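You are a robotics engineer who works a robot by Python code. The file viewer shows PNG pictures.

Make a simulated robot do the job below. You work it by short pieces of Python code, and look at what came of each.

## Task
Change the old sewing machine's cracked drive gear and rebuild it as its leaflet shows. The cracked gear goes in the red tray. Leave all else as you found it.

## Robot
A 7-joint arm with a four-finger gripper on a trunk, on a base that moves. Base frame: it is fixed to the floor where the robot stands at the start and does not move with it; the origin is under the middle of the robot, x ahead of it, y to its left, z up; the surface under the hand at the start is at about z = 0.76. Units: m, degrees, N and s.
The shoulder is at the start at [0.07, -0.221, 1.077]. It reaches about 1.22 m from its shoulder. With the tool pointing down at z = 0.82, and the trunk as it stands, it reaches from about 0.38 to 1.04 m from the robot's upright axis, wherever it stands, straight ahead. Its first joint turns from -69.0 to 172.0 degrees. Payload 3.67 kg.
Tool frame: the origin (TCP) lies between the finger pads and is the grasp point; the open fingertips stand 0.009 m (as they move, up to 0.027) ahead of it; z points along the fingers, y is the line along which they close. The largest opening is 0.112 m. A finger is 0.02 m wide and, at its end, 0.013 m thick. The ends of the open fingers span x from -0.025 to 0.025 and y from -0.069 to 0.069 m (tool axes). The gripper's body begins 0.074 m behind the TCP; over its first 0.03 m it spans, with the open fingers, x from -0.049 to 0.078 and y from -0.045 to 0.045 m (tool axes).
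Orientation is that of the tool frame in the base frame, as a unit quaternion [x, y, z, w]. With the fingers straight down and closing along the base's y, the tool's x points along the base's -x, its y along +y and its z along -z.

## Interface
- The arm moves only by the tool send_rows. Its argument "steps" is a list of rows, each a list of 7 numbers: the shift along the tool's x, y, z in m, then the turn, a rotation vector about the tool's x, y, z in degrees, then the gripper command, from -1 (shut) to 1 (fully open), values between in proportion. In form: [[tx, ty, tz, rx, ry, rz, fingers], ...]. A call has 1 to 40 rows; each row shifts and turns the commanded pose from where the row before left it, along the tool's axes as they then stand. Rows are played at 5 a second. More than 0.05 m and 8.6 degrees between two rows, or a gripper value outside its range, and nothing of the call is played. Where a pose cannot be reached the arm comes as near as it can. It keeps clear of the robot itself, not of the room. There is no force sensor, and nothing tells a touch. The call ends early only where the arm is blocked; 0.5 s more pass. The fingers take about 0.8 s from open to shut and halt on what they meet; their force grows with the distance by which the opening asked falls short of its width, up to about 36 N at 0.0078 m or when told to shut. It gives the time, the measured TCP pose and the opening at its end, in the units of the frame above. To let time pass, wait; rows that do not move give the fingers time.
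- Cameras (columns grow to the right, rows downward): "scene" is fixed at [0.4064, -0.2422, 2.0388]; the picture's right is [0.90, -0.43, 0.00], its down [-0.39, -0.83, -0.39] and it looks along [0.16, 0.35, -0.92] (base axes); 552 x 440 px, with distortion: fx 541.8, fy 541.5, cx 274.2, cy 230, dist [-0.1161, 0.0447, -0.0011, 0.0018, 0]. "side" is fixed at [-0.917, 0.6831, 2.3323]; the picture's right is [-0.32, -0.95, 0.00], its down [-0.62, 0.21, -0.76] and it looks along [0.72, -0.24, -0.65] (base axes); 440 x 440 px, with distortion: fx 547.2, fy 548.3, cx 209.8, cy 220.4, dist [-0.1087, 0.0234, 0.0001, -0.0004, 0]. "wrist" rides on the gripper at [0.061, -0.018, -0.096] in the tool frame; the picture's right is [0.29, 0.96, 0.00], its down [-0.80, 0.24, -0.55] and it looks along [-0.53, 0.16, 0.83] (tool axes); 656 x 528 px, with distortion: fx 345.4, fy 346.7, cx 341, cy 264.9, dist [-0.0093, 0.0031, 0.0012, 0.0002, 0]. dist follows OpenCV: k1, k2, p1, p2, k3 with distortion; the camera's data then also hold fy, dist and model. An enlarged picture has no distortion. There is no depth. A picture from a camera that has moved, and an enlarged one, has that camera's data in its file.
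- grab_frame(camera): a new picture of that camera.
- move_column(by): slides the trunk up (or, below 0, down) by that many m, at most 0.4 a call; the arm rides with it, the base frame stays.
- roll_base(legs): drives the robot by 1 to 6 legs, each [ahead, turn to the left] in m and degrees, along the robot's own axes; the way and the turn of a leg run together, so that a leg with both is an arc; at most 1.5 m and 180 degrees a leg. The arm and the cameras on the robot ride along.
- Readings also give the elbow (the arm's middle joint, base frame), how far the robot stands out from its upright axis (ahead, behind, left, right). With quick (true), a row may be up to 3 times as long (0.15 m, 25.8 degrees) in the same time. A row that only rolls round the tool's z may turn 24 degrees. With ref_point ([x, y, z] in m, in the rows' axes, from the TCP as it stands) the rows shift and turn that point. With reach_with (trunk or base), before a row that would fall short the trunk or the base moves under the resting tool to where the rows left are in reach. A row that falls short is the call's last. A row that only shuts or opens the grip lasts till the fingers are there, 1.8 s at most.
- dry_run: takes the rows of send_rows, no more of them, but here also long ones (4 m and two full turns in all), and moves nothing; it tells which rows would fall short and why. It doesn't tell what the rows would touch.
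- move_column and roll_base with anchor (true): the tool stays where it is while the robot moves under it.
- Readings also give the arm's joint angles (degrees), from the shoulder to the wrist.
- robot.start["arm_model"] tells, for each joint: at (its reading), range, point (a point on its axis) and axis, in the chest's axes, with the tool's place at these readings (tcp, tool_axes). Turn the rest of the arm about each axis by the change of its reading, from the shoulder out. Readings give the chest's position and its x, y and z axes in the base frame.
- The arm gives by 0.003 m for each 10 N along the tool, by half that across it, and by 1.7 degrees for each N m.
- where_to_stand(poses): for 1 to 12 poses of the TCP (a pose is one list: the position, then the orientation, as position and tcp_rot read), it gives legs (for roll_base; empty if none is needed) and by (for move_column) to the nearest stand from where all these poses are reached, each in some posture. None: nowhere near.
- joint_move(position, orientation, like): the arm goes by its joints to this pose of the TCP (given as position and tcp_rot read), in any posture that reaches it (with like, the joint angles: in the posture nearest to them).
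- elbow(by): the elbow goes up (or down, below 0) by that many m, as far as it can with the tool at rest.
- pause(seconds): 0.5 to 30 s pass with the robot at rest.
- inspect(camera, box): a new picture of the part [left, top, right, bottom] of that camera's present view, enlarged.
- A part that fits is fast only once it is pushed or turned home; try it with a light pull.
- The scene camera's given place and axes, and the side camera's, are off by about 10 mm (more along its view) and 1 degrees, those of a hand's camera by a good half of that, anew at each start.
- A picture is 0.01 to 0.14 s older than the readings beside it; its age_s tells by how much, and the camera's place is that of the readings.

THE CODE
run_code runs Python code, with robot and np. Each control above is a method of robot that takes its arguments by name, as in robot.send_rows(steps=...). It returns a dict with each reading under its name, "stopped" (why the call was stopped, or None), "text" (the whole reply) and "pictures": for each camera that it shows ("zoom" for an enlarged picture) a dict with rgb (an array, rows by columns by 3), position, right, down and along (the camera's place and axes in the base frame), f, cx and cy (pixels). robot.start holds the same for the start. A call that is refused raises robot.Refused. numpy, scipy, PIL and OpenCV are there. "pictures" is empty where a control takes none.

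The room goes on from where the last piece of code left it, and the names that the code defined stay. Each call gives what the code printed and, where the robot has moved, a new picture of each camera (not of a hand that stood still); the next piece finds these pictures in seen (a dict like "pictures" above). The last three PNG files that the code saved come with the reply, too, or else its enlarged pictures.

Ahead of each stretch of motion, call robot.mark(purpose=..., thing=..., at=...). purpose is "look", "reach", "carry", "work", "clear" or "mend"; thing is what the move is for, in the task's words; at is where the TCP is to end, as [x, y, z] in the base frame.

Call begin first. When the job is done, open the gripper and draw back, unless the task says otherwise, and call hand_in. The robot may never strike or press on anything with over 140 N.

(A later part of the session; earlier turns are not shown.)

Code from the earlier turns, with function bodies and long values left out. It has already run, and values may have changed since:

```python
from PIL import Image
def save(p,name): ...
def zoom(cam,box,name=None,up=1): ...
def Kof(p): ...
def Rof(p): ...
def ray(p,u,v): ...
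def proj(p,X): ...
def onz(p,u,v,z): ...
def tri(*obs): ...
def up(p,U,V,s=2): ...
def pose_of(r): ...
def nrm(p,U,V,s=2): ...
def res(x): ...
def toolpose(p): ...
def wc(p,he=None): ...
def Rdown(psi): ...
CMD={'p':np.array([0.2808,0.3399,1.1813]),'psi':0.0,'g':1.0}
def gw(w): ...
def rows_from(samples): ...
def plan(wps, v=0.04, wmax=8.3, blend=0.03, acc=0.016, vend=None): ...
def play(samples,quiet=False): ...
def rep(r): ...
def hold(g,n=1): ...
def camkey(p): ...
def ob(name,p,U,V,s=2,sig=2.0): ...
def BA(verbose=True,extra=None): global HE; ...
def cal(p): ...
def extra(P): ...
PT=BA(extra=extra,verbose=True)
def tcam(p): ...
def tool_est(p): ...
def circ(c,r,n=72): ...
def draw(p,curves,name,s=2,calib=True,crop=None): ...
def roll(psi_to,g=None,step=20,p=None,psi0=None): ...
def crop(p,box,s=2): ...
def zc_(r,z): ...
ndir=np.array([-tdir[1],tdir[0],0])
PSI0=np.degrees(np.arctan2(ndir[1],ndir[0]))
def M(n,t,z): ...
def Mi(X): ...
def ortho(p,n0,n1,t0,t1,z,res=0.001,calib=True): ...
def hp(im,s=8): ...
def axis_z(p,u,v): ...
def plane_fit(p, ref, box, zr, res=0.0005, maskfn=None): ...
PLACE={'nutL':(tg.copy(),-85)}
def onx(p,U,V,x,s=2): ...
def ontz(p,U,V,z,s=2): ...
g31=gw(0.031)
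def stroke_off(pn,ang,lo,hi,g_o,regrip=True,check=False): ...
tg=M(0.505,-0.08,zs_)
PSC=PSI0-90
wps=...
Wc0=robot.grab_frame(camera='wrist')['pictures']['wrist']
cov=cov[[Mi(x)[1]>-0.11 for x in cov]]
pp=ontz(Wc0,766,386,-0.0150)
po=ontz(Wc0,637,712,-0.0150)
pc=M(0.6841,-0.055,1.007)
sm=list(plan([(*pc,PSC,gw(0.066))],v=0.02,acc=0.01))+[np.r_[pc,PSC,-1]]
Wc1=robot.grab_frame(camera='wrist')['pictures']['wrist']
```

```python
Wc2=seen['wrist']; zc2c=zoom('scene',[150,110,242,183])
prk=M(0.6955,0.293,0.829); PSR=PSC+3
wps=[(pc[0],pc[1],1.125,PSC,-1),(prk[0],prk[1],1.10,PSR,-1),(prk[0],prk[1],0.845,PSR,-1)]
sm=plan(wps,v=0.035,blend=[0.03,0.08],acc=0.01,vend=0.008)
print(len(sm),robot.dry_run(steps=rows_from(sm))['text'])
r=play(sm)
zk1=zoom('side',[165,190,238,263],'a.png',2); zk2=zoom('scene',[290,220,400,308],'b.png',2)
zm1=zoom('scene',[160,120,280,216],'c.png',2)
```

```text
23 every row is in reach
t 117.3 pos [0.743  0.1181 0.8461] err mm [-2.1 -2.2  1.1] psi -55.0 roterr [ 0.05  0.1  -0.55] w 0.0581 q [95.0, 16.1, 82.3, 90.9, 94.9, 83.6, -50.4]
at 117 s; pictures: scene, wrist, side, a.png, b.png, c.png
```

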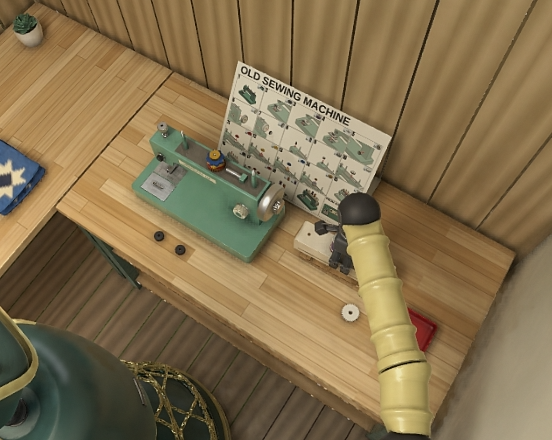

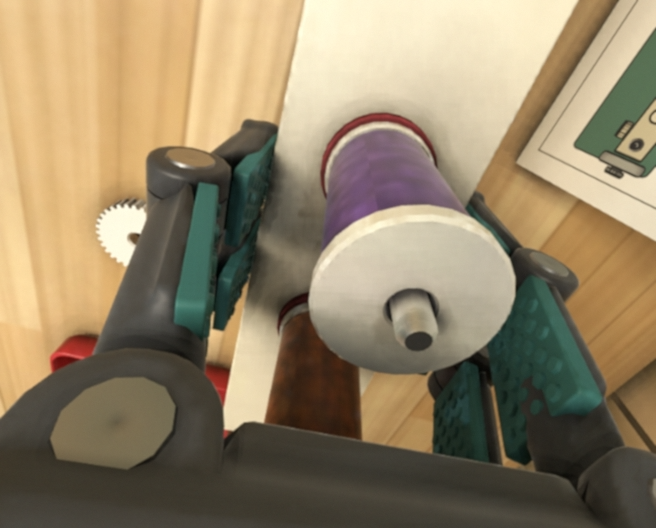

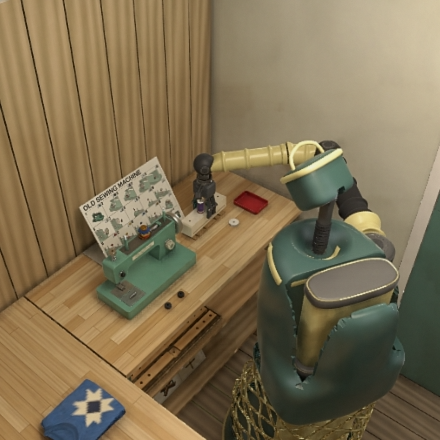

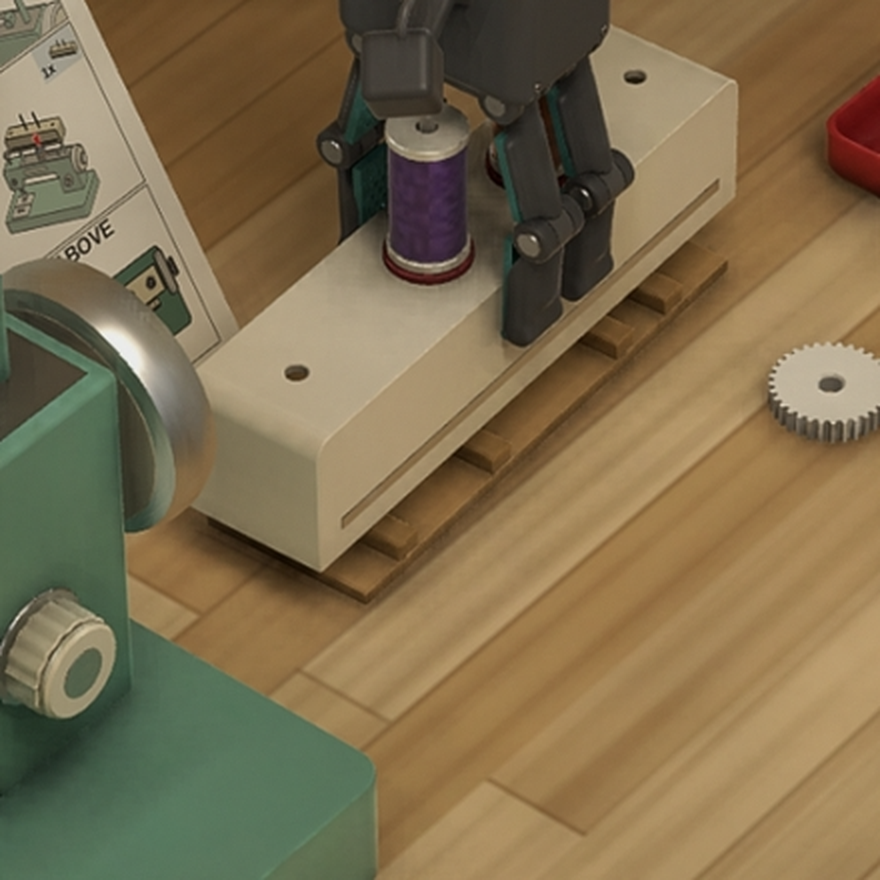

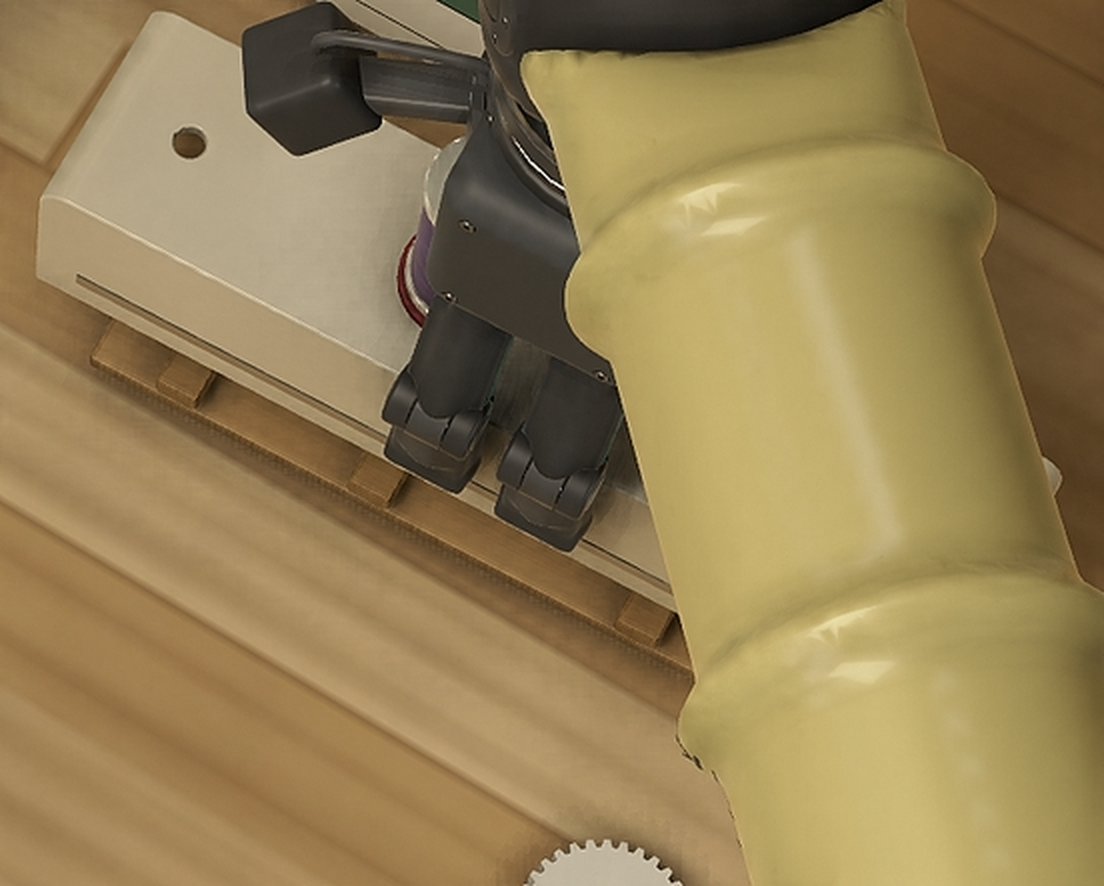

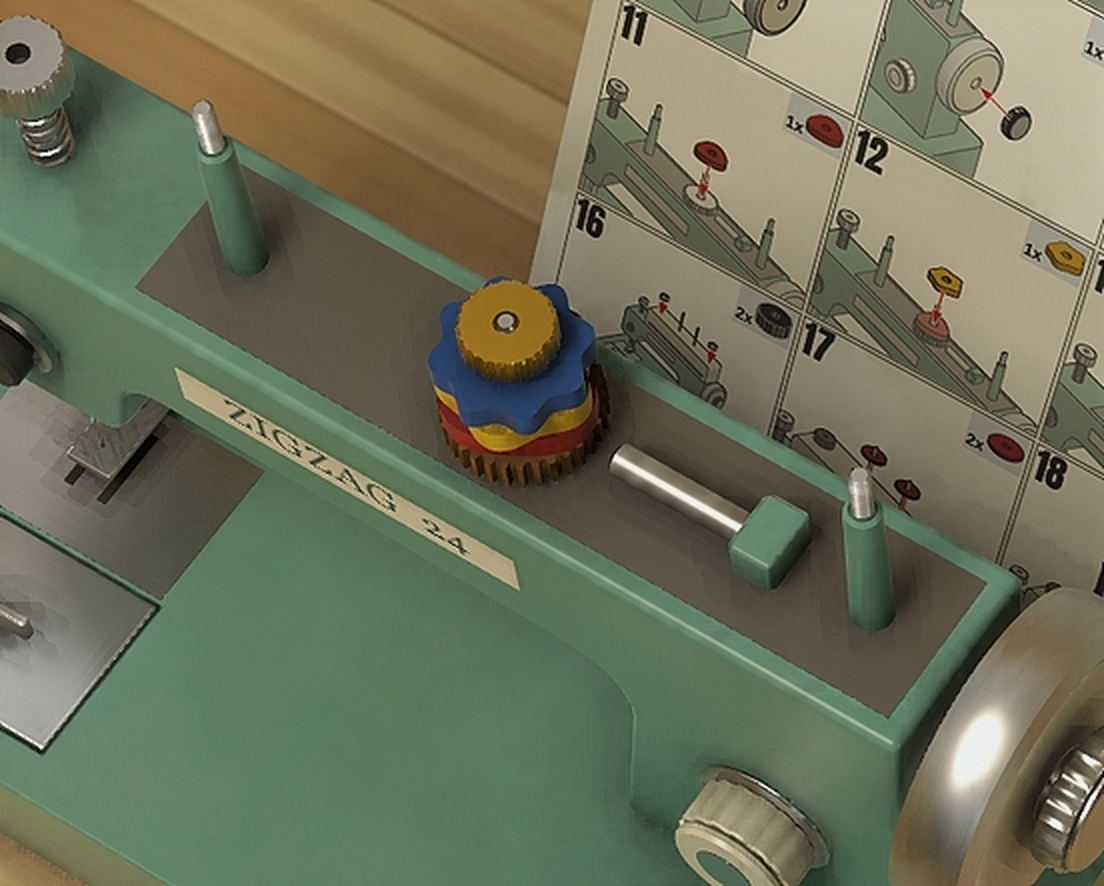

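```python
X,e=tri(up(cal(zk2),189,143),up(cal(zk1),296,372)); print(Mi(X),e)
print(Mi(onz(*up(cal(zk1),634,76),X[2])))
X2,e=tri(up(cal(zk2),38,276),up(cal(zk1),322,572)); print(Mi(X2),e)
dz=X[2]-(0.775+0.0565); print(dz)
prk=CMD['p']-[0,0,dz+0.0008]+0.002*ndir
r=play(plan([(*prk,PSR,-1)],v=0.006,acc=0.004))
zk3=zoom('side',[165,190,238,263],'a.png',2); zk4=zoom('scene',[290,220,400,308],'b.png',2)
Wc3=robot.grab_frame(camera='wrist')['pictures']['wrist']
zm2=zoom('side',[120,205,175,260],'c.png',2)
```

```text
[0.6891 0.1895 0.8473] [0.0005, 0.0005]
[0.6993 0.3856 0.8473]
[0.6596 0.1656 0.79  ] [0.0, 0.0]
0.015822625037682503
t 118.3 pos [0.7449 0.1193 0.8332] err mm [-1.8 -2.   4.8] psi -55.0 roterr [-0.05 -0.1  -0.55] w 0.0581 q [94.4, 15.9, 81.6, 90.4, 94.2, 82.8, -50.6]
at 118 s; pictures: scene, wrist, side, a.png, b.png, c.png
```

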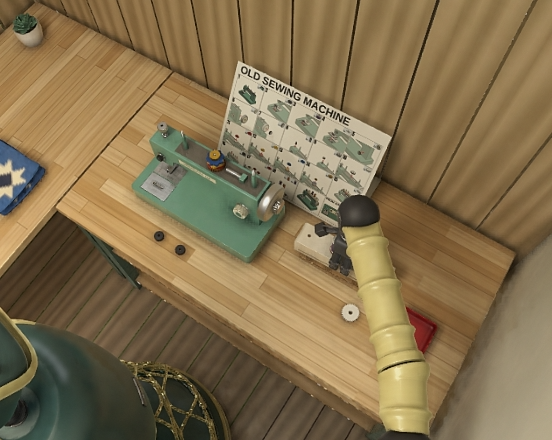

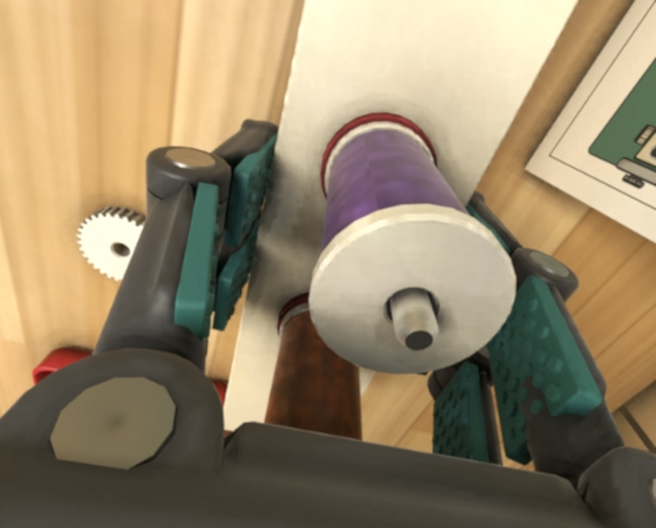

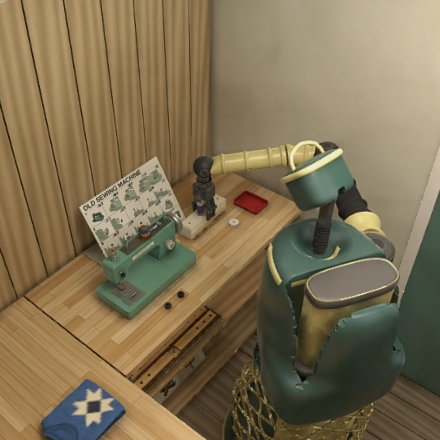

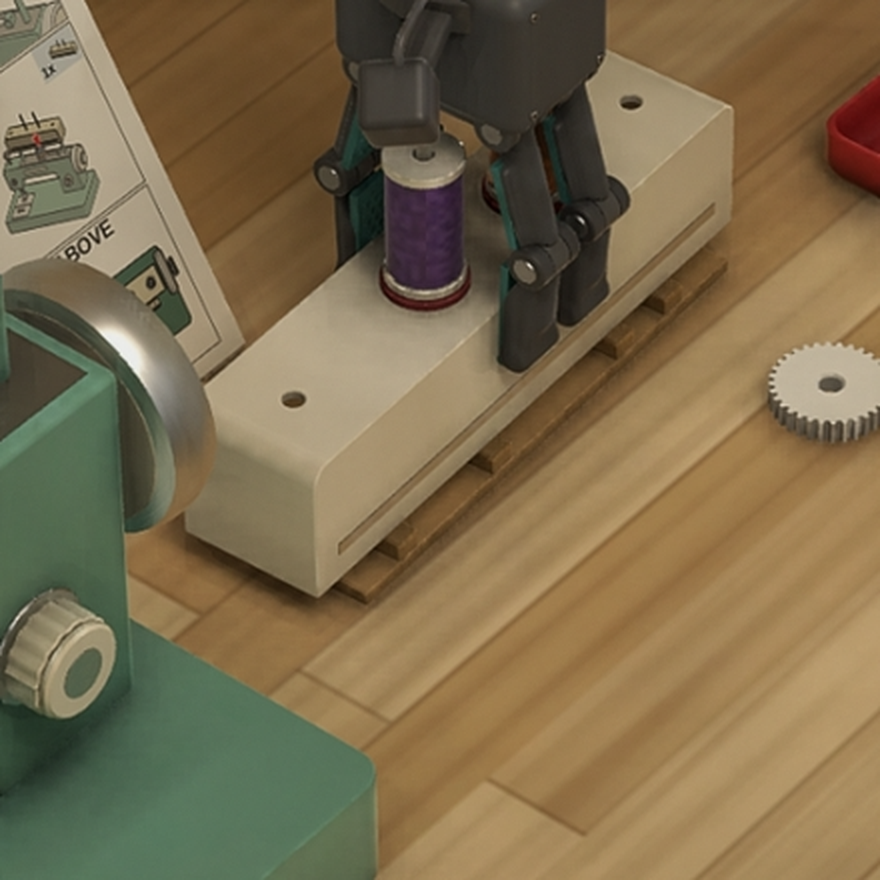

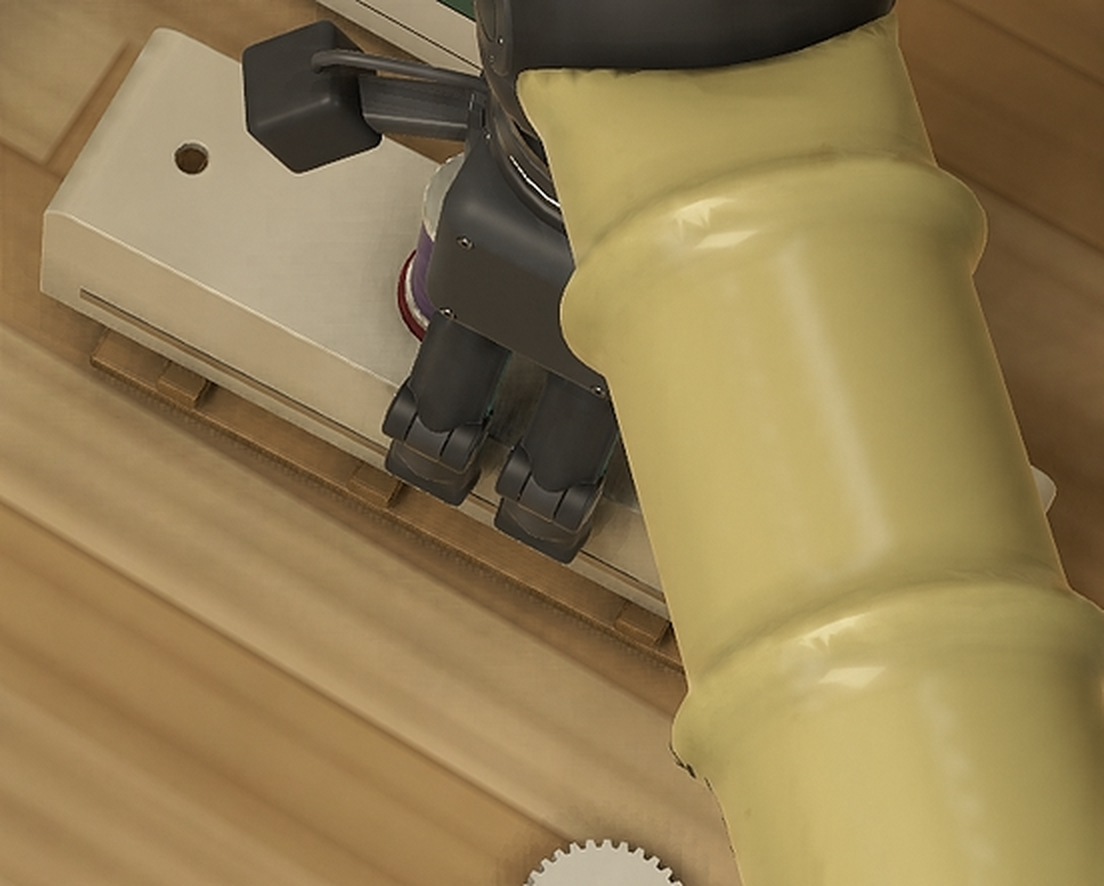

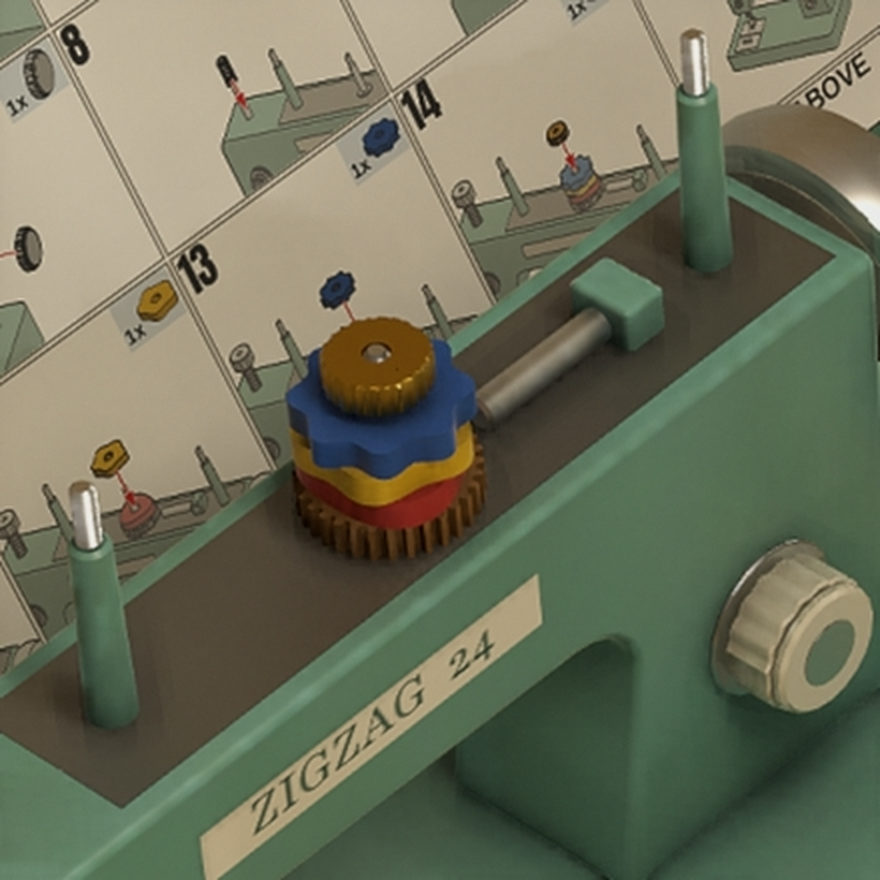

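```python
zs1=zoom('scene',[198,142,234,176],'a.png',2); zs2=zoom('side',[130,218,162,250],'b.png',2)
print(zs1['f'],zs2['f'])
zl1=zoom('scene',[215,145,300,213],'c.png',2)
X,e=tri(up(cal(zk4),191,158),up(cal(zk3),293,399)); print(Mi(X),e)
```

```text
6983.1 7493.2
[0.691  0.1895 0.8341] [0.0003, 0.0003]
at 118 s; pictures: a.png, b.png, c.png
```

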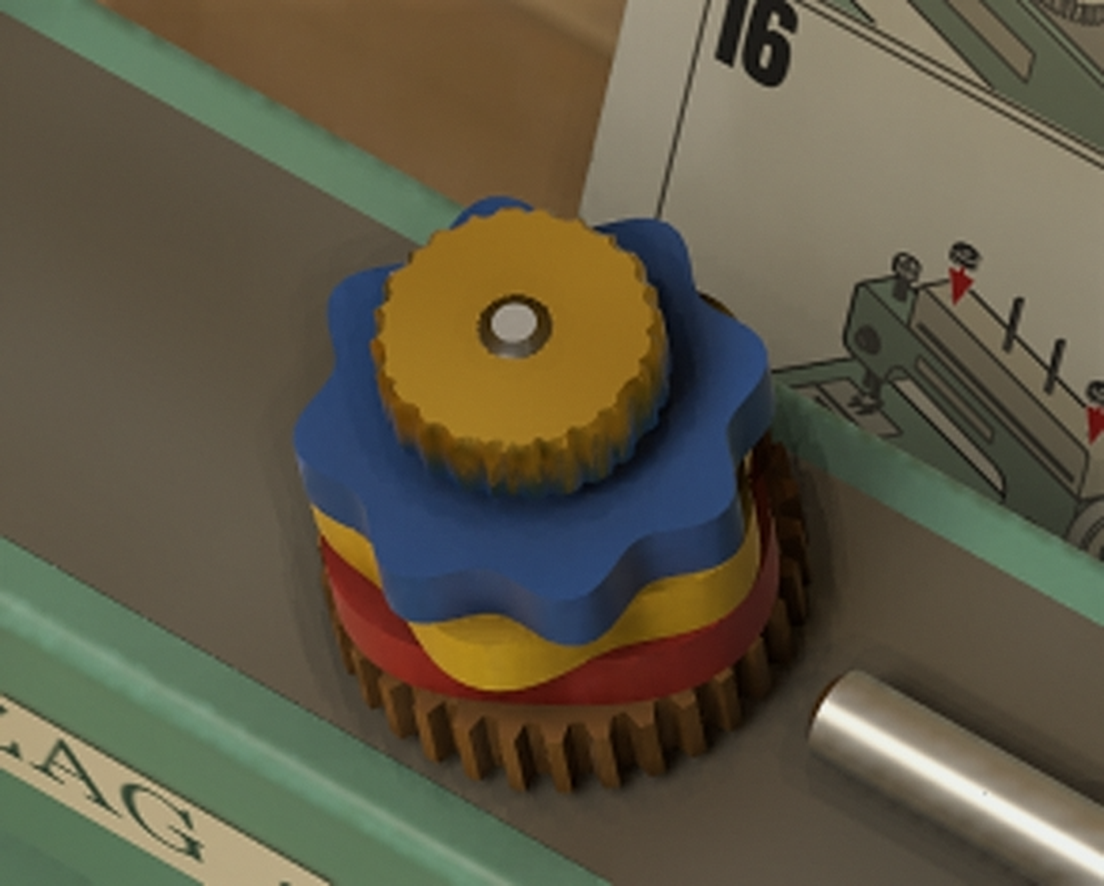

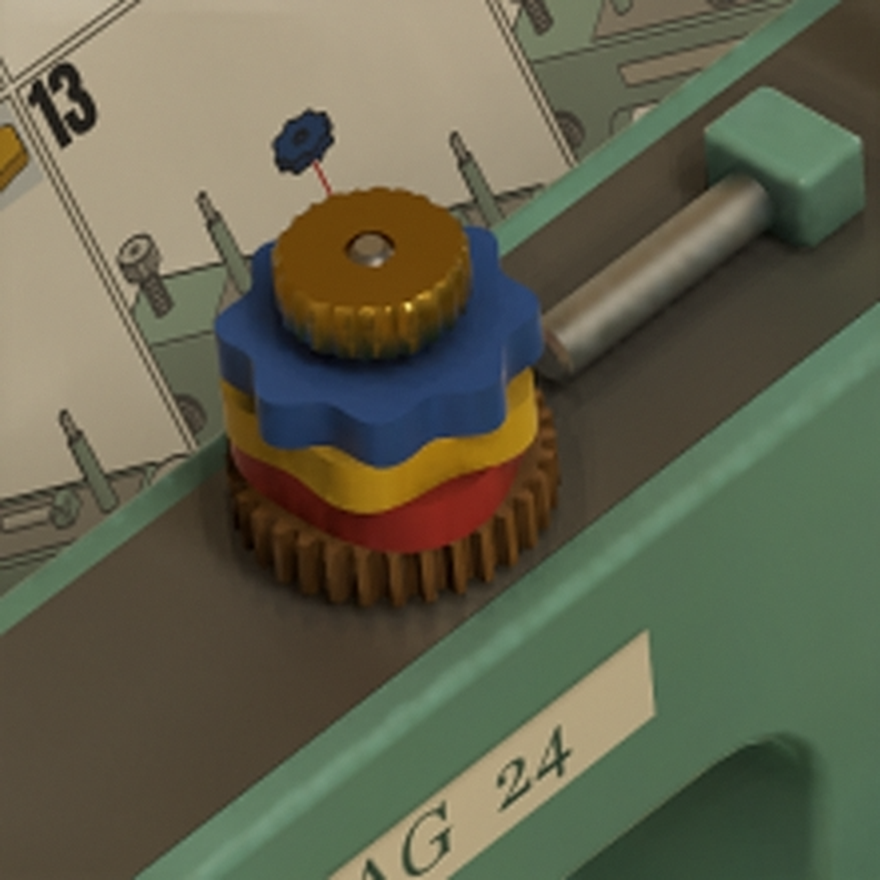

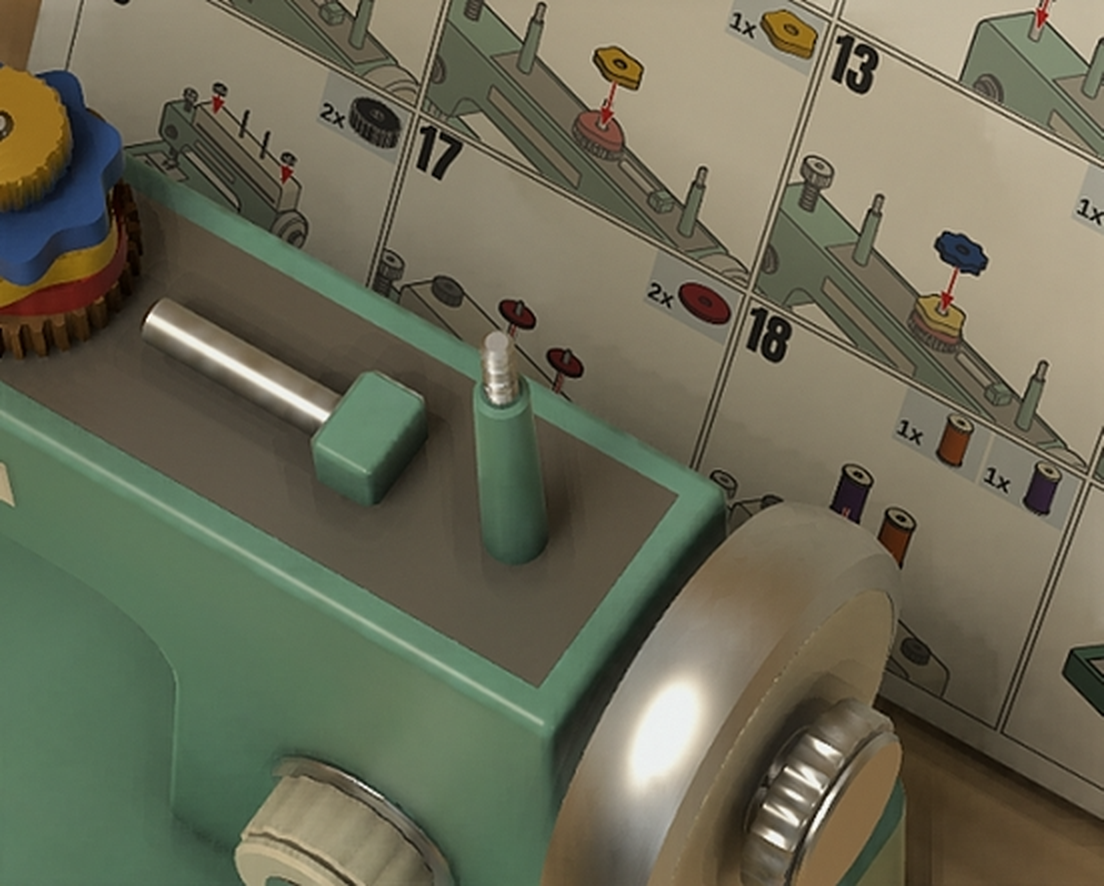

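```python
Xb,e=tri(up(cal(zs1),515,327),up(cal(zs2),371,248)); print(Xb,Mi(Xb),e)
# radius of nut
print('nut dia',np.linalg.norm(onz(*up(cal(zs1),371,340),Xb[2])-onz(*up(cal(zs1),661,315),Xb[2])))
def cv_(z,r): return circ(np.r_[Xb[:2],z],r)
z0=Xb[2]
cur=[cv_(z0,.013),cv_(z0-.010,.0215),cv_(z0-.018,.0215),cv_(z0-.026,.0215),cv_(z0-.034,.0225),cv_(z0-.044,.0225)]
draw(zs2,cur,'a.png',s=3); draw(zs1,cur,'b.png',s=2)
```

```text
[0.5451 0.4194 0.9971] [ 0.6845 -0.0667  0.9971] [0.0001, 0.0001]
nut dia 0.02562669782720833
at 118 s; pictures: a.png, b.png
```

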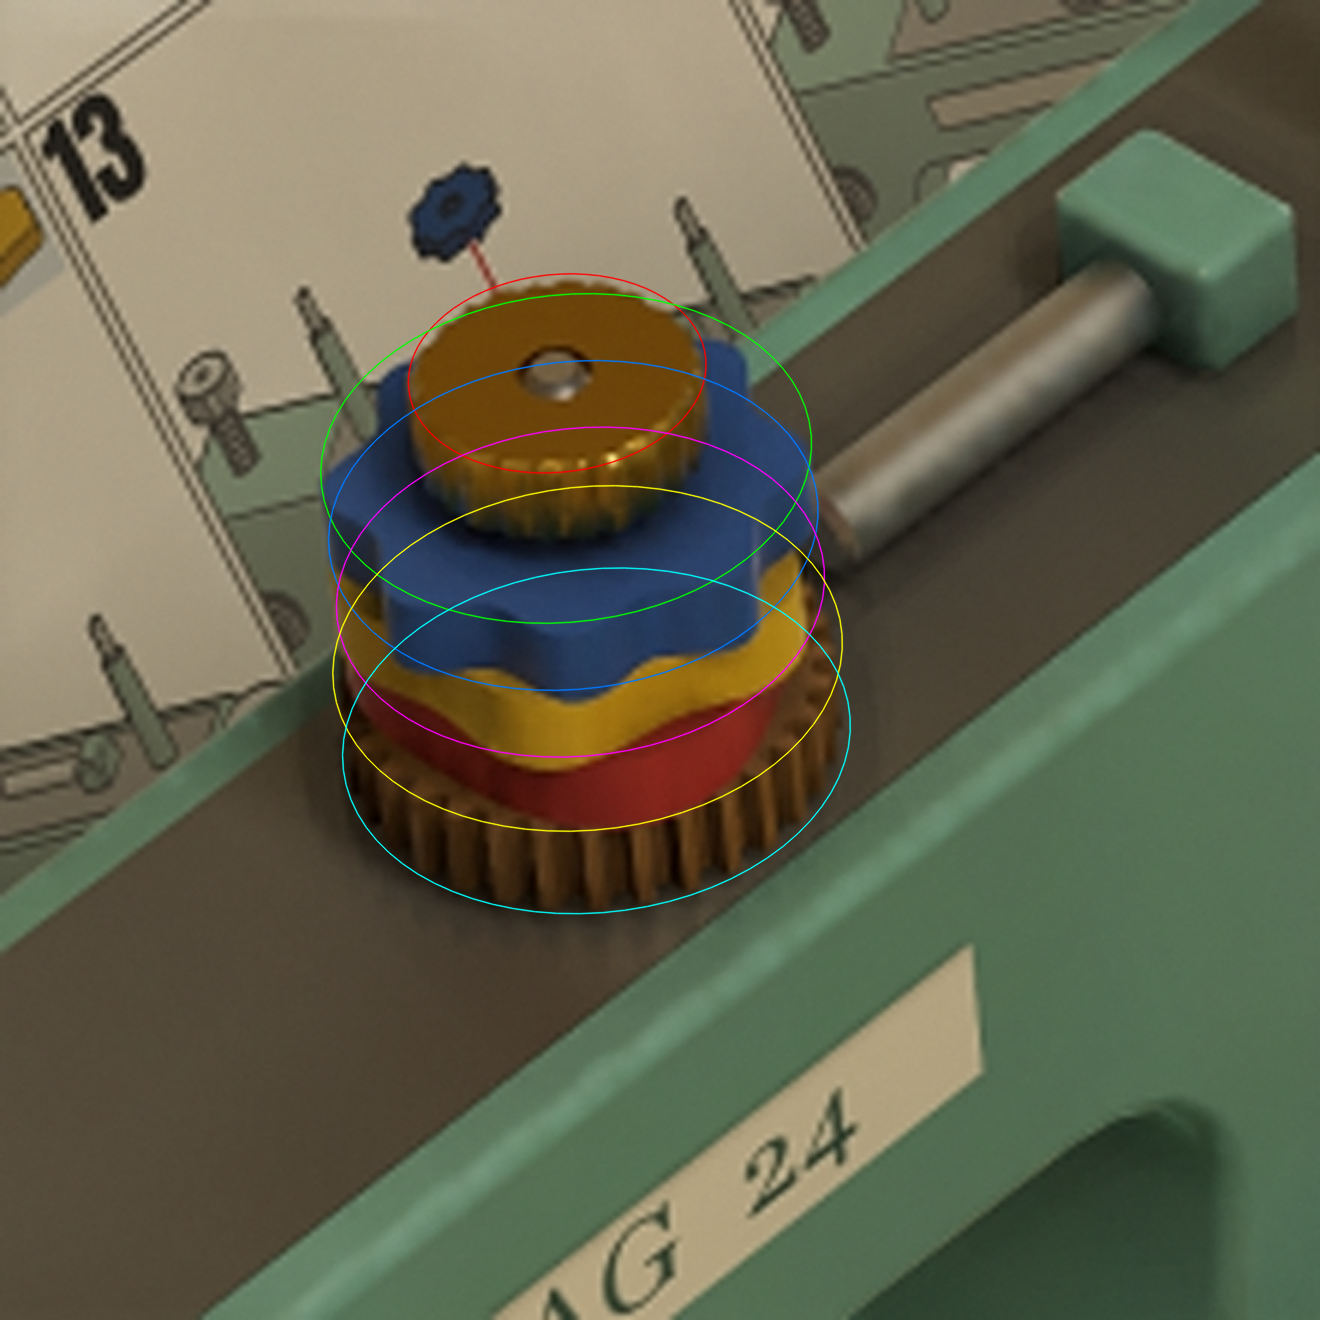

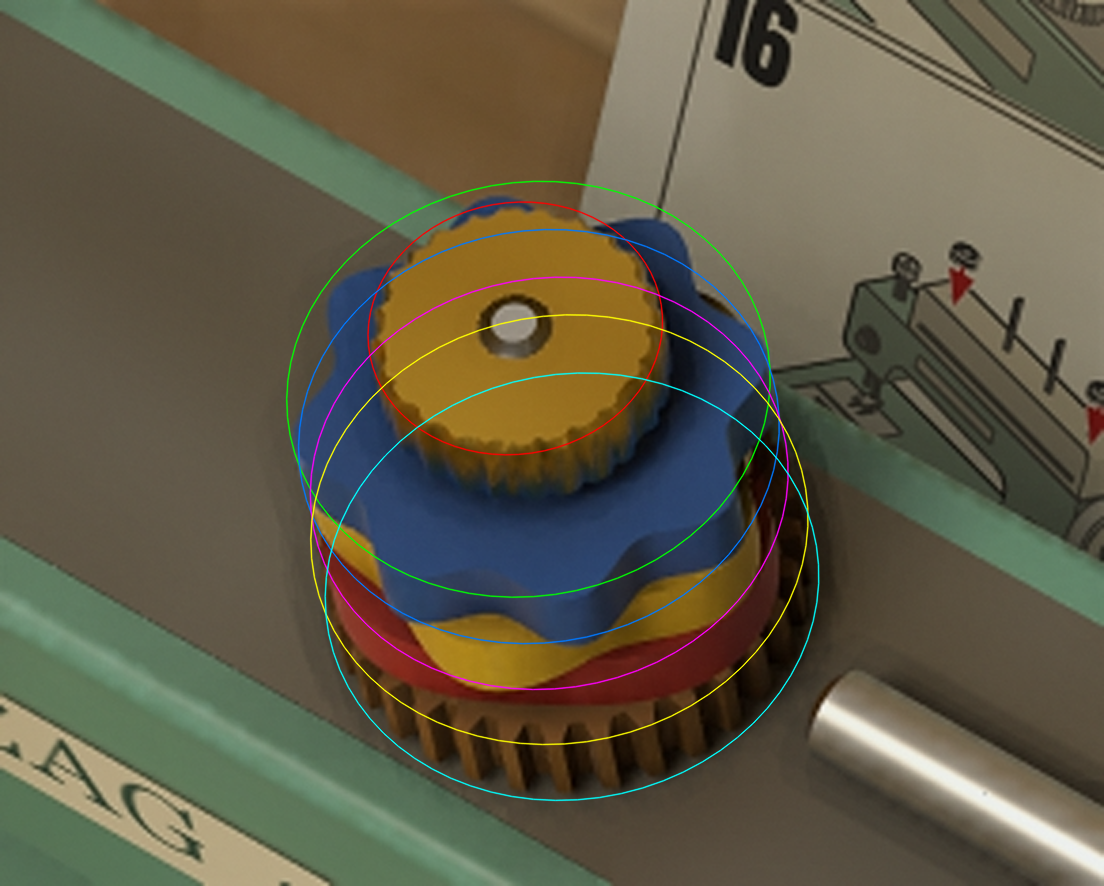

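```python
prk=CMD['p']+[0,0,0.0025]
robot.mark(purpose='clear',thing='top cover',at=[float(a) for a in prk+[0,0,0.11]])
r=play([np.r_[prk,PSR,-1],np.r_[prk,PSR,gw(0.076)]])
Wc4=robot.grab_frame(camera='wrist')['pictures']['wrist']
PLACE['cover']=(prk.copy(),PSR)
pB=np.array([0.5456,0.4194,1.0148])
robot.mark(purpose='reach',thing='brass cam nut',at=[float(a) for a in pB])
wps=[(prk[0],prk[1],0.96,PSR,gw(0.076)),(*M(0.68,0.13,1.11),-135,gw(0.05)),(pB[0],pB[1],1.09,-245,gw(0.042)),(pB[0],pB[1],1.04,-255,gw(0.042))]
sm=plan(wps,blend=[0.03,0.08,0.03])
print(len(sm),robot.dry_run(steps=rows_from(sm))['text'])
r=play(sm)
zB=zoom('wrist',[270,120,420,270],'a.png',2); print(toolpose(zB)[0])
save(Wc4,'b.png')
```

```text
t 119.0 pos [0.7452 0.1191 0.833 ] err mm [-1.5 -2.2  2.1] psi -55.0 roterr [-0.05 -0.1  -0.55] w 0.0756 q [94.4, 15.9, 81.6, 90.5, 94.2, 82.8, -50.6]
30 every row is in reach
t 125.5 pos [0.545  0.4185 1.0415] err mm [-0.6 -0.9  1.5] psi -255.0 roterr [ 0.02 -0.16 -0.37] w 0.0433 q [129.8, -16.6, 71.3, 79.1, 135.3, 72.7, 157.2]
[0.544  0.4185 1.042 ]
at 125 s; pictures: scene, wrist, side, a.png, b.png
```

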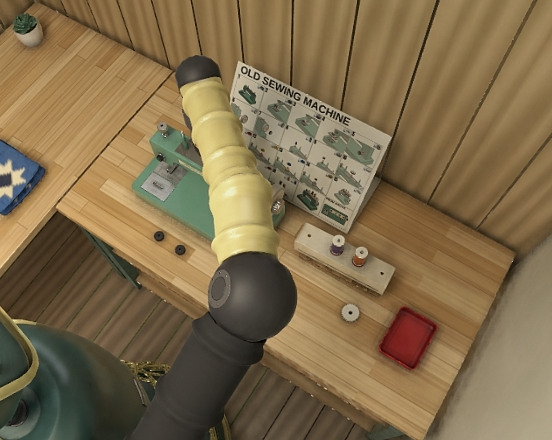

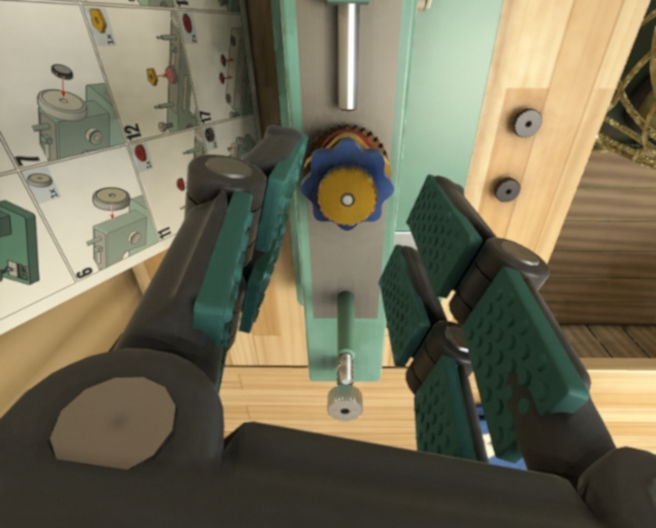

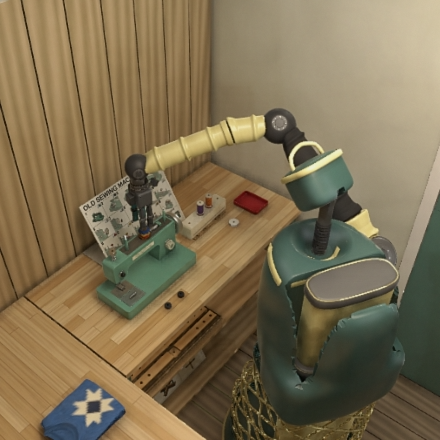

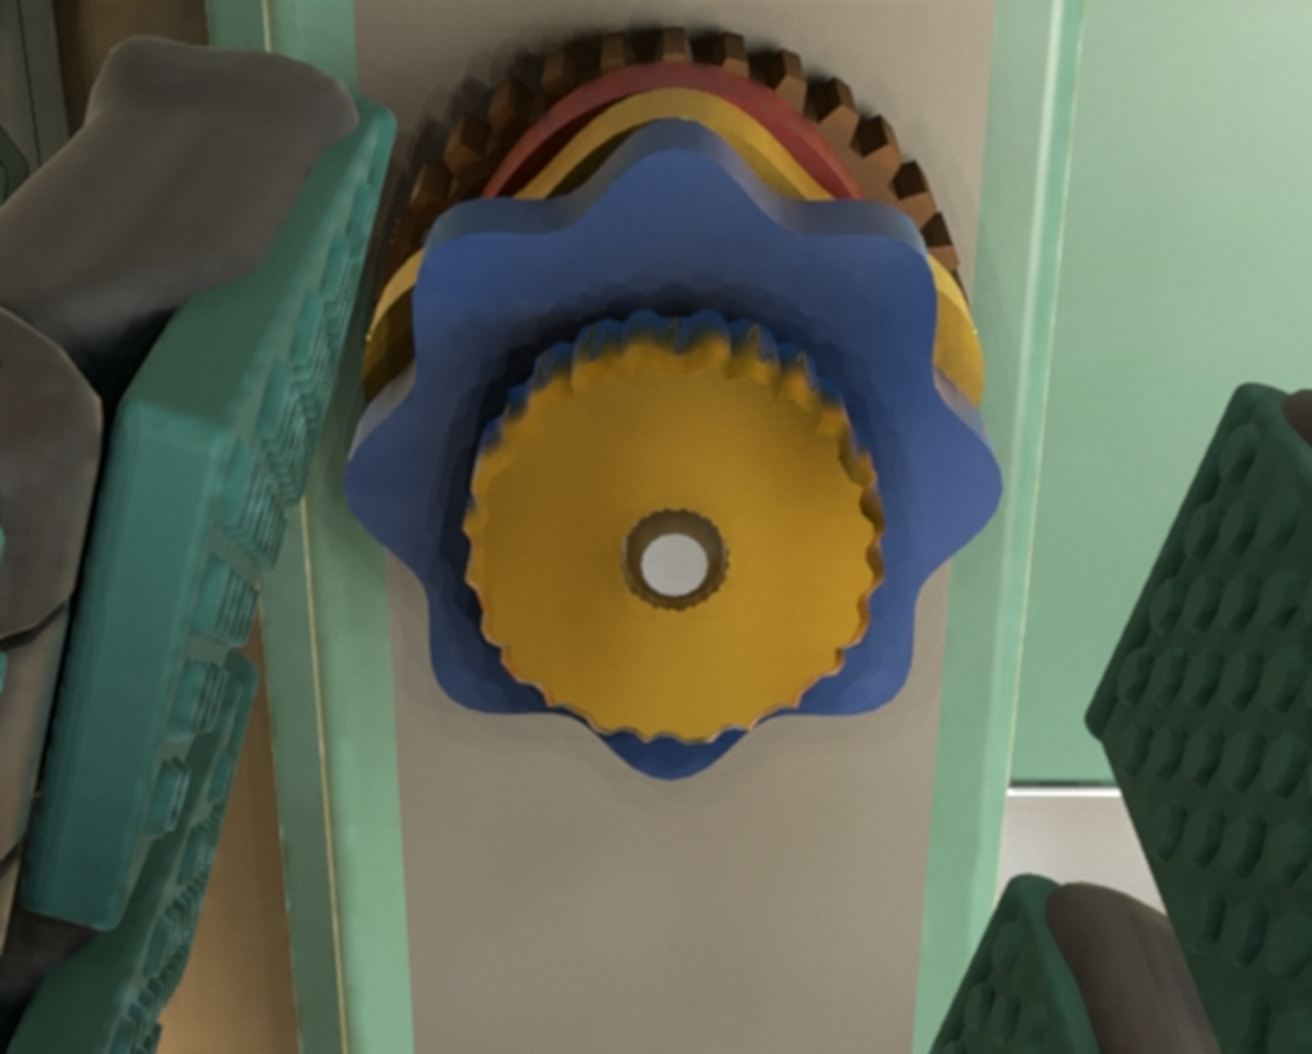

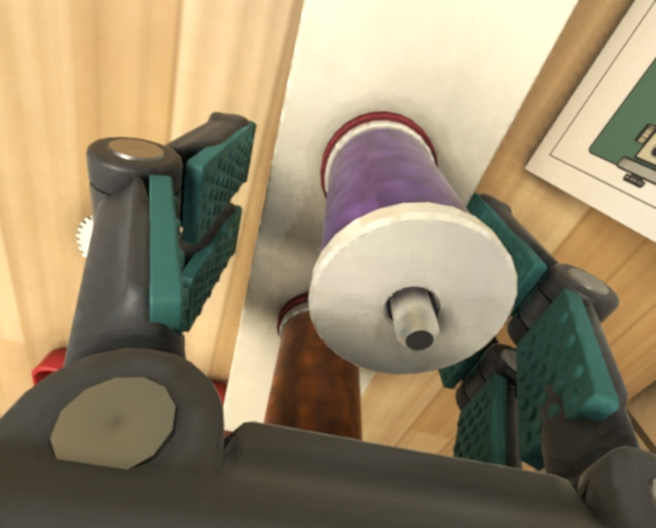

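```python
WB=seen['wrist']
o_=ontz(zB,676,559,0.0447); print(o_,'dia',np.linalg.norm(ontz(zB,463,530,0.0447)-ontz(zB,886,530,0.0447)),'blue',ontz(zB,346,485,0.0553),ontz(zB,1003,485,0.0553),ontz(zB,682,150,0.0553),ontz(zB,670,779,0.0553))
pB=np.r_[(CMD['p']+Rdown(-255)@o_)[:2],1.0148]; print(pB)
sm=list(plan([(*pB,-255,gw(0.033))],v=0.012,acc=0.008))+[np.r_[pB,-255,-1]]
r=play(sm)
zB1=zoom('wrist',[285,160,400,275],'a.png',2)
zB2=zoom('side',[130,215,170,255],'b.png',2)
```

```text
[-0.0001  0.0004  0.0447] dia 0.025240873049569585 blue [-0.0059 -0.0197  0.0553] [0.0066 0.0202 0.0553] [ 0.0202 -0.0057  0.0553] [-0.0199  0.0065  0.0553]
[0.5452 0.4194 1.0148]
t 127.0 pos [0.5459 0.4188 1.0167] err mm [ 0.7 -0.6  1.9] psi -255.0 roterr [ 0.02 -0.16 -0.3 ] w 0.0227 q [128.7, -17.1, 70.1, 80.2, 134.5, 70.6, 157.7]
at 127 s; pictures: scene, wrist, side, a.png, b.png
```

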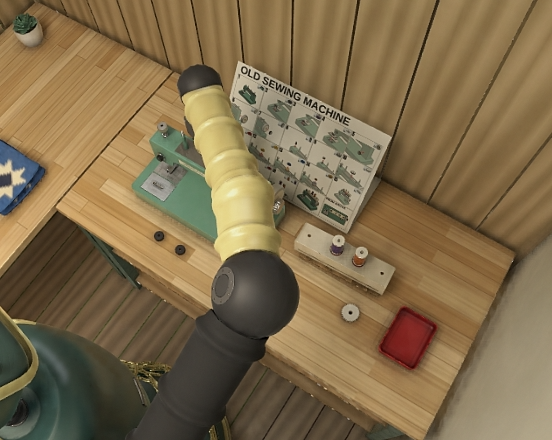

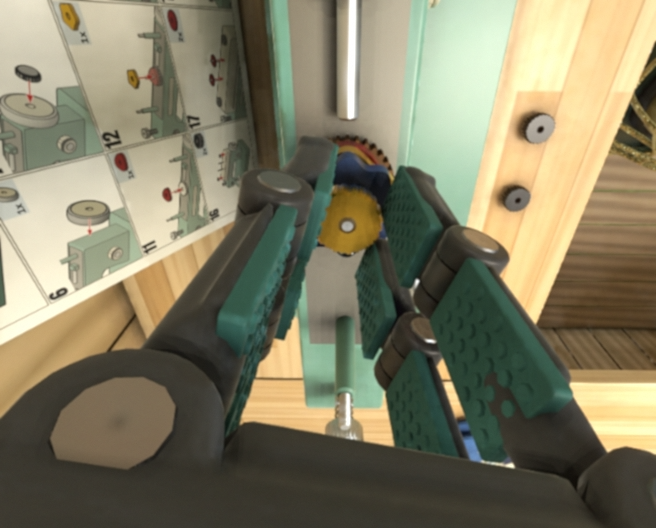

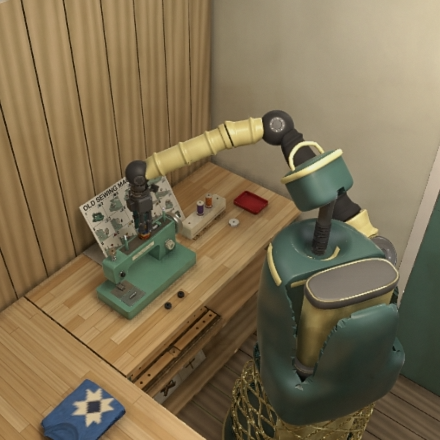

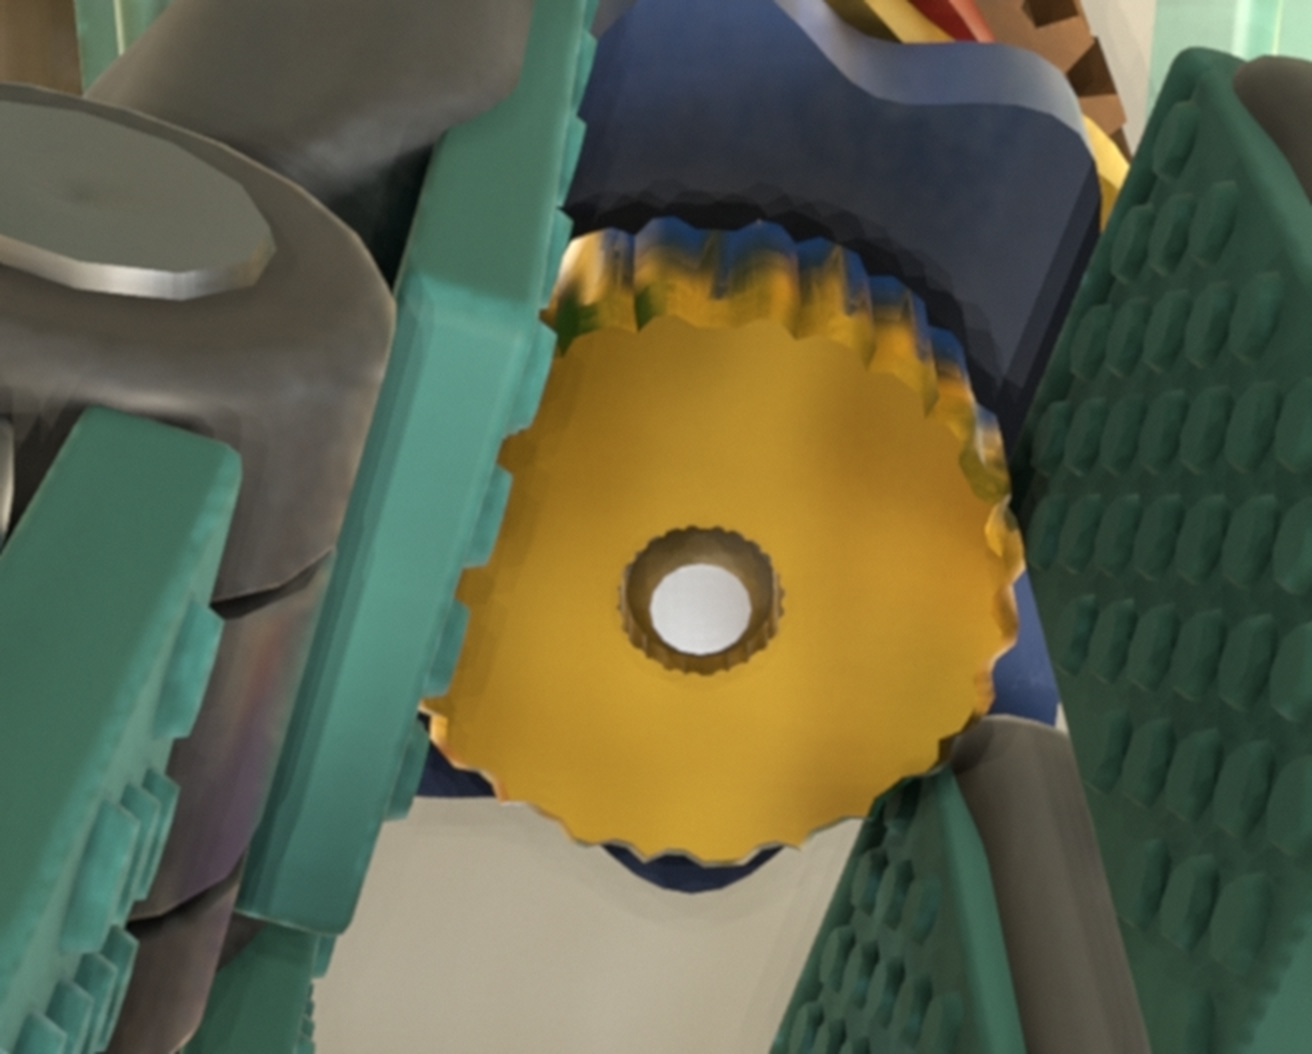

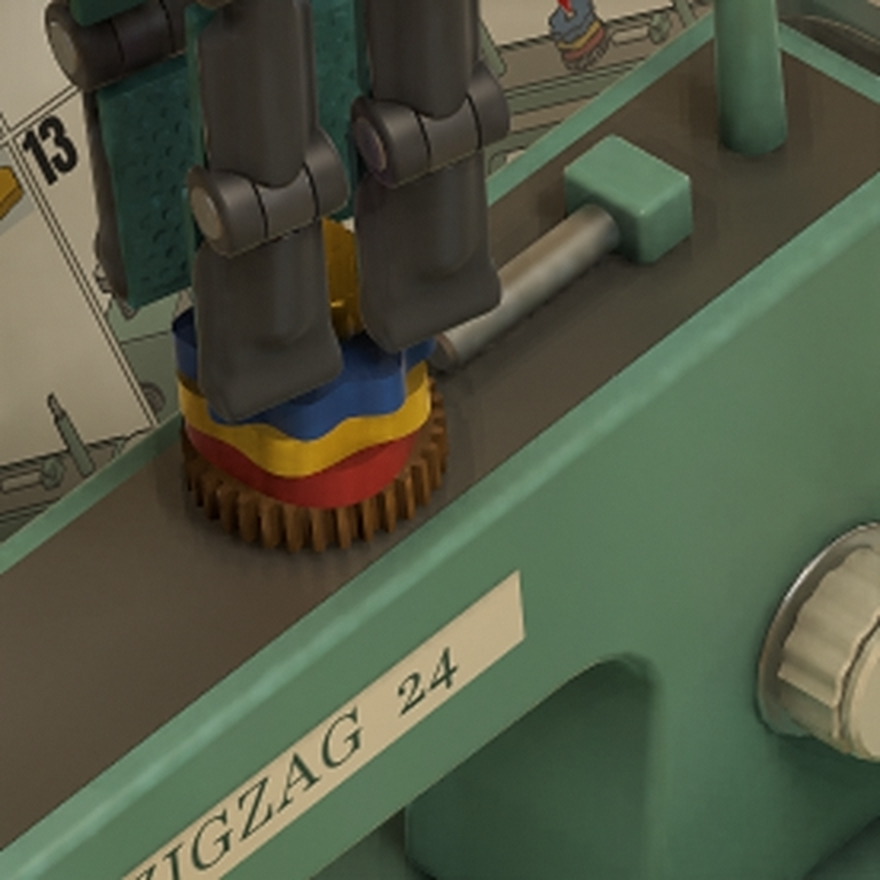

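```python
def stroke_off(pn,ang,lo,hi,g_o,regrip=True,check=False):
    z0=pn+[0,0,ang/360*0.001]; sm=[]
    if regrip:
        if abs(CMD['p'][2]-z0[2])>0.0015: sm=[np.r_[z0,CMD['psi'],-1]]
        else: z0=CMD['p'].copy()
        sm+=[np.r_[z0,CMD['psi'],g_o]]+roll(lo,g_o,24,z0)+[np.r_[z0,lo,-1]]
    ang+=hi-lo
    pu=pn+[0,0,ang/360*0.001]
    sm+=[np.r_[pu,lo+5,-1]]+roll(hi,-1,24,pu,lo+5)
    pc_=pu
    if check:
        pc_=pu+[0,0,0.004]; sm+=[np.r_[pc_,hi,-1]]
    r=play(sm,quiet=True)
    z=zoom('wrist',[285,160,400,275]); e=zc_(r,z)-pc_[2]
    print('t',r['clock'],'ang',ang,'zerr',round(e*1000,1),r['position'],r['gripper_width'],r['joint angles'],r['stopped'])
    return ang,e,z,r
robot.mark(purpose='work',thing='brass cam nut',at=[float(a) for a in pB+[0,0,.004]])
ims=[crop(zB1,[250,220,450,400],2)]
ang,e,z,r=stroke_off(pB,0,-255,58,g31,regrip=False); ims.append(crop(z,[250,220,450,400],2))
zq=zoom('side',[130,215,170,255],'b.png',2)
Image.fromarray(np.hstack(ims)).save('a.png')
```

```text
t 130.6 ang 313 zerr 1.7 [0.5448, 0.4178, 1.0172] 0.0222 [101.4, -14.1, 97.7, 80.1, 100.1, 96.4, -142.2] None
at 131 s; pictures: scene, wrist, side, b.png, a.png
```

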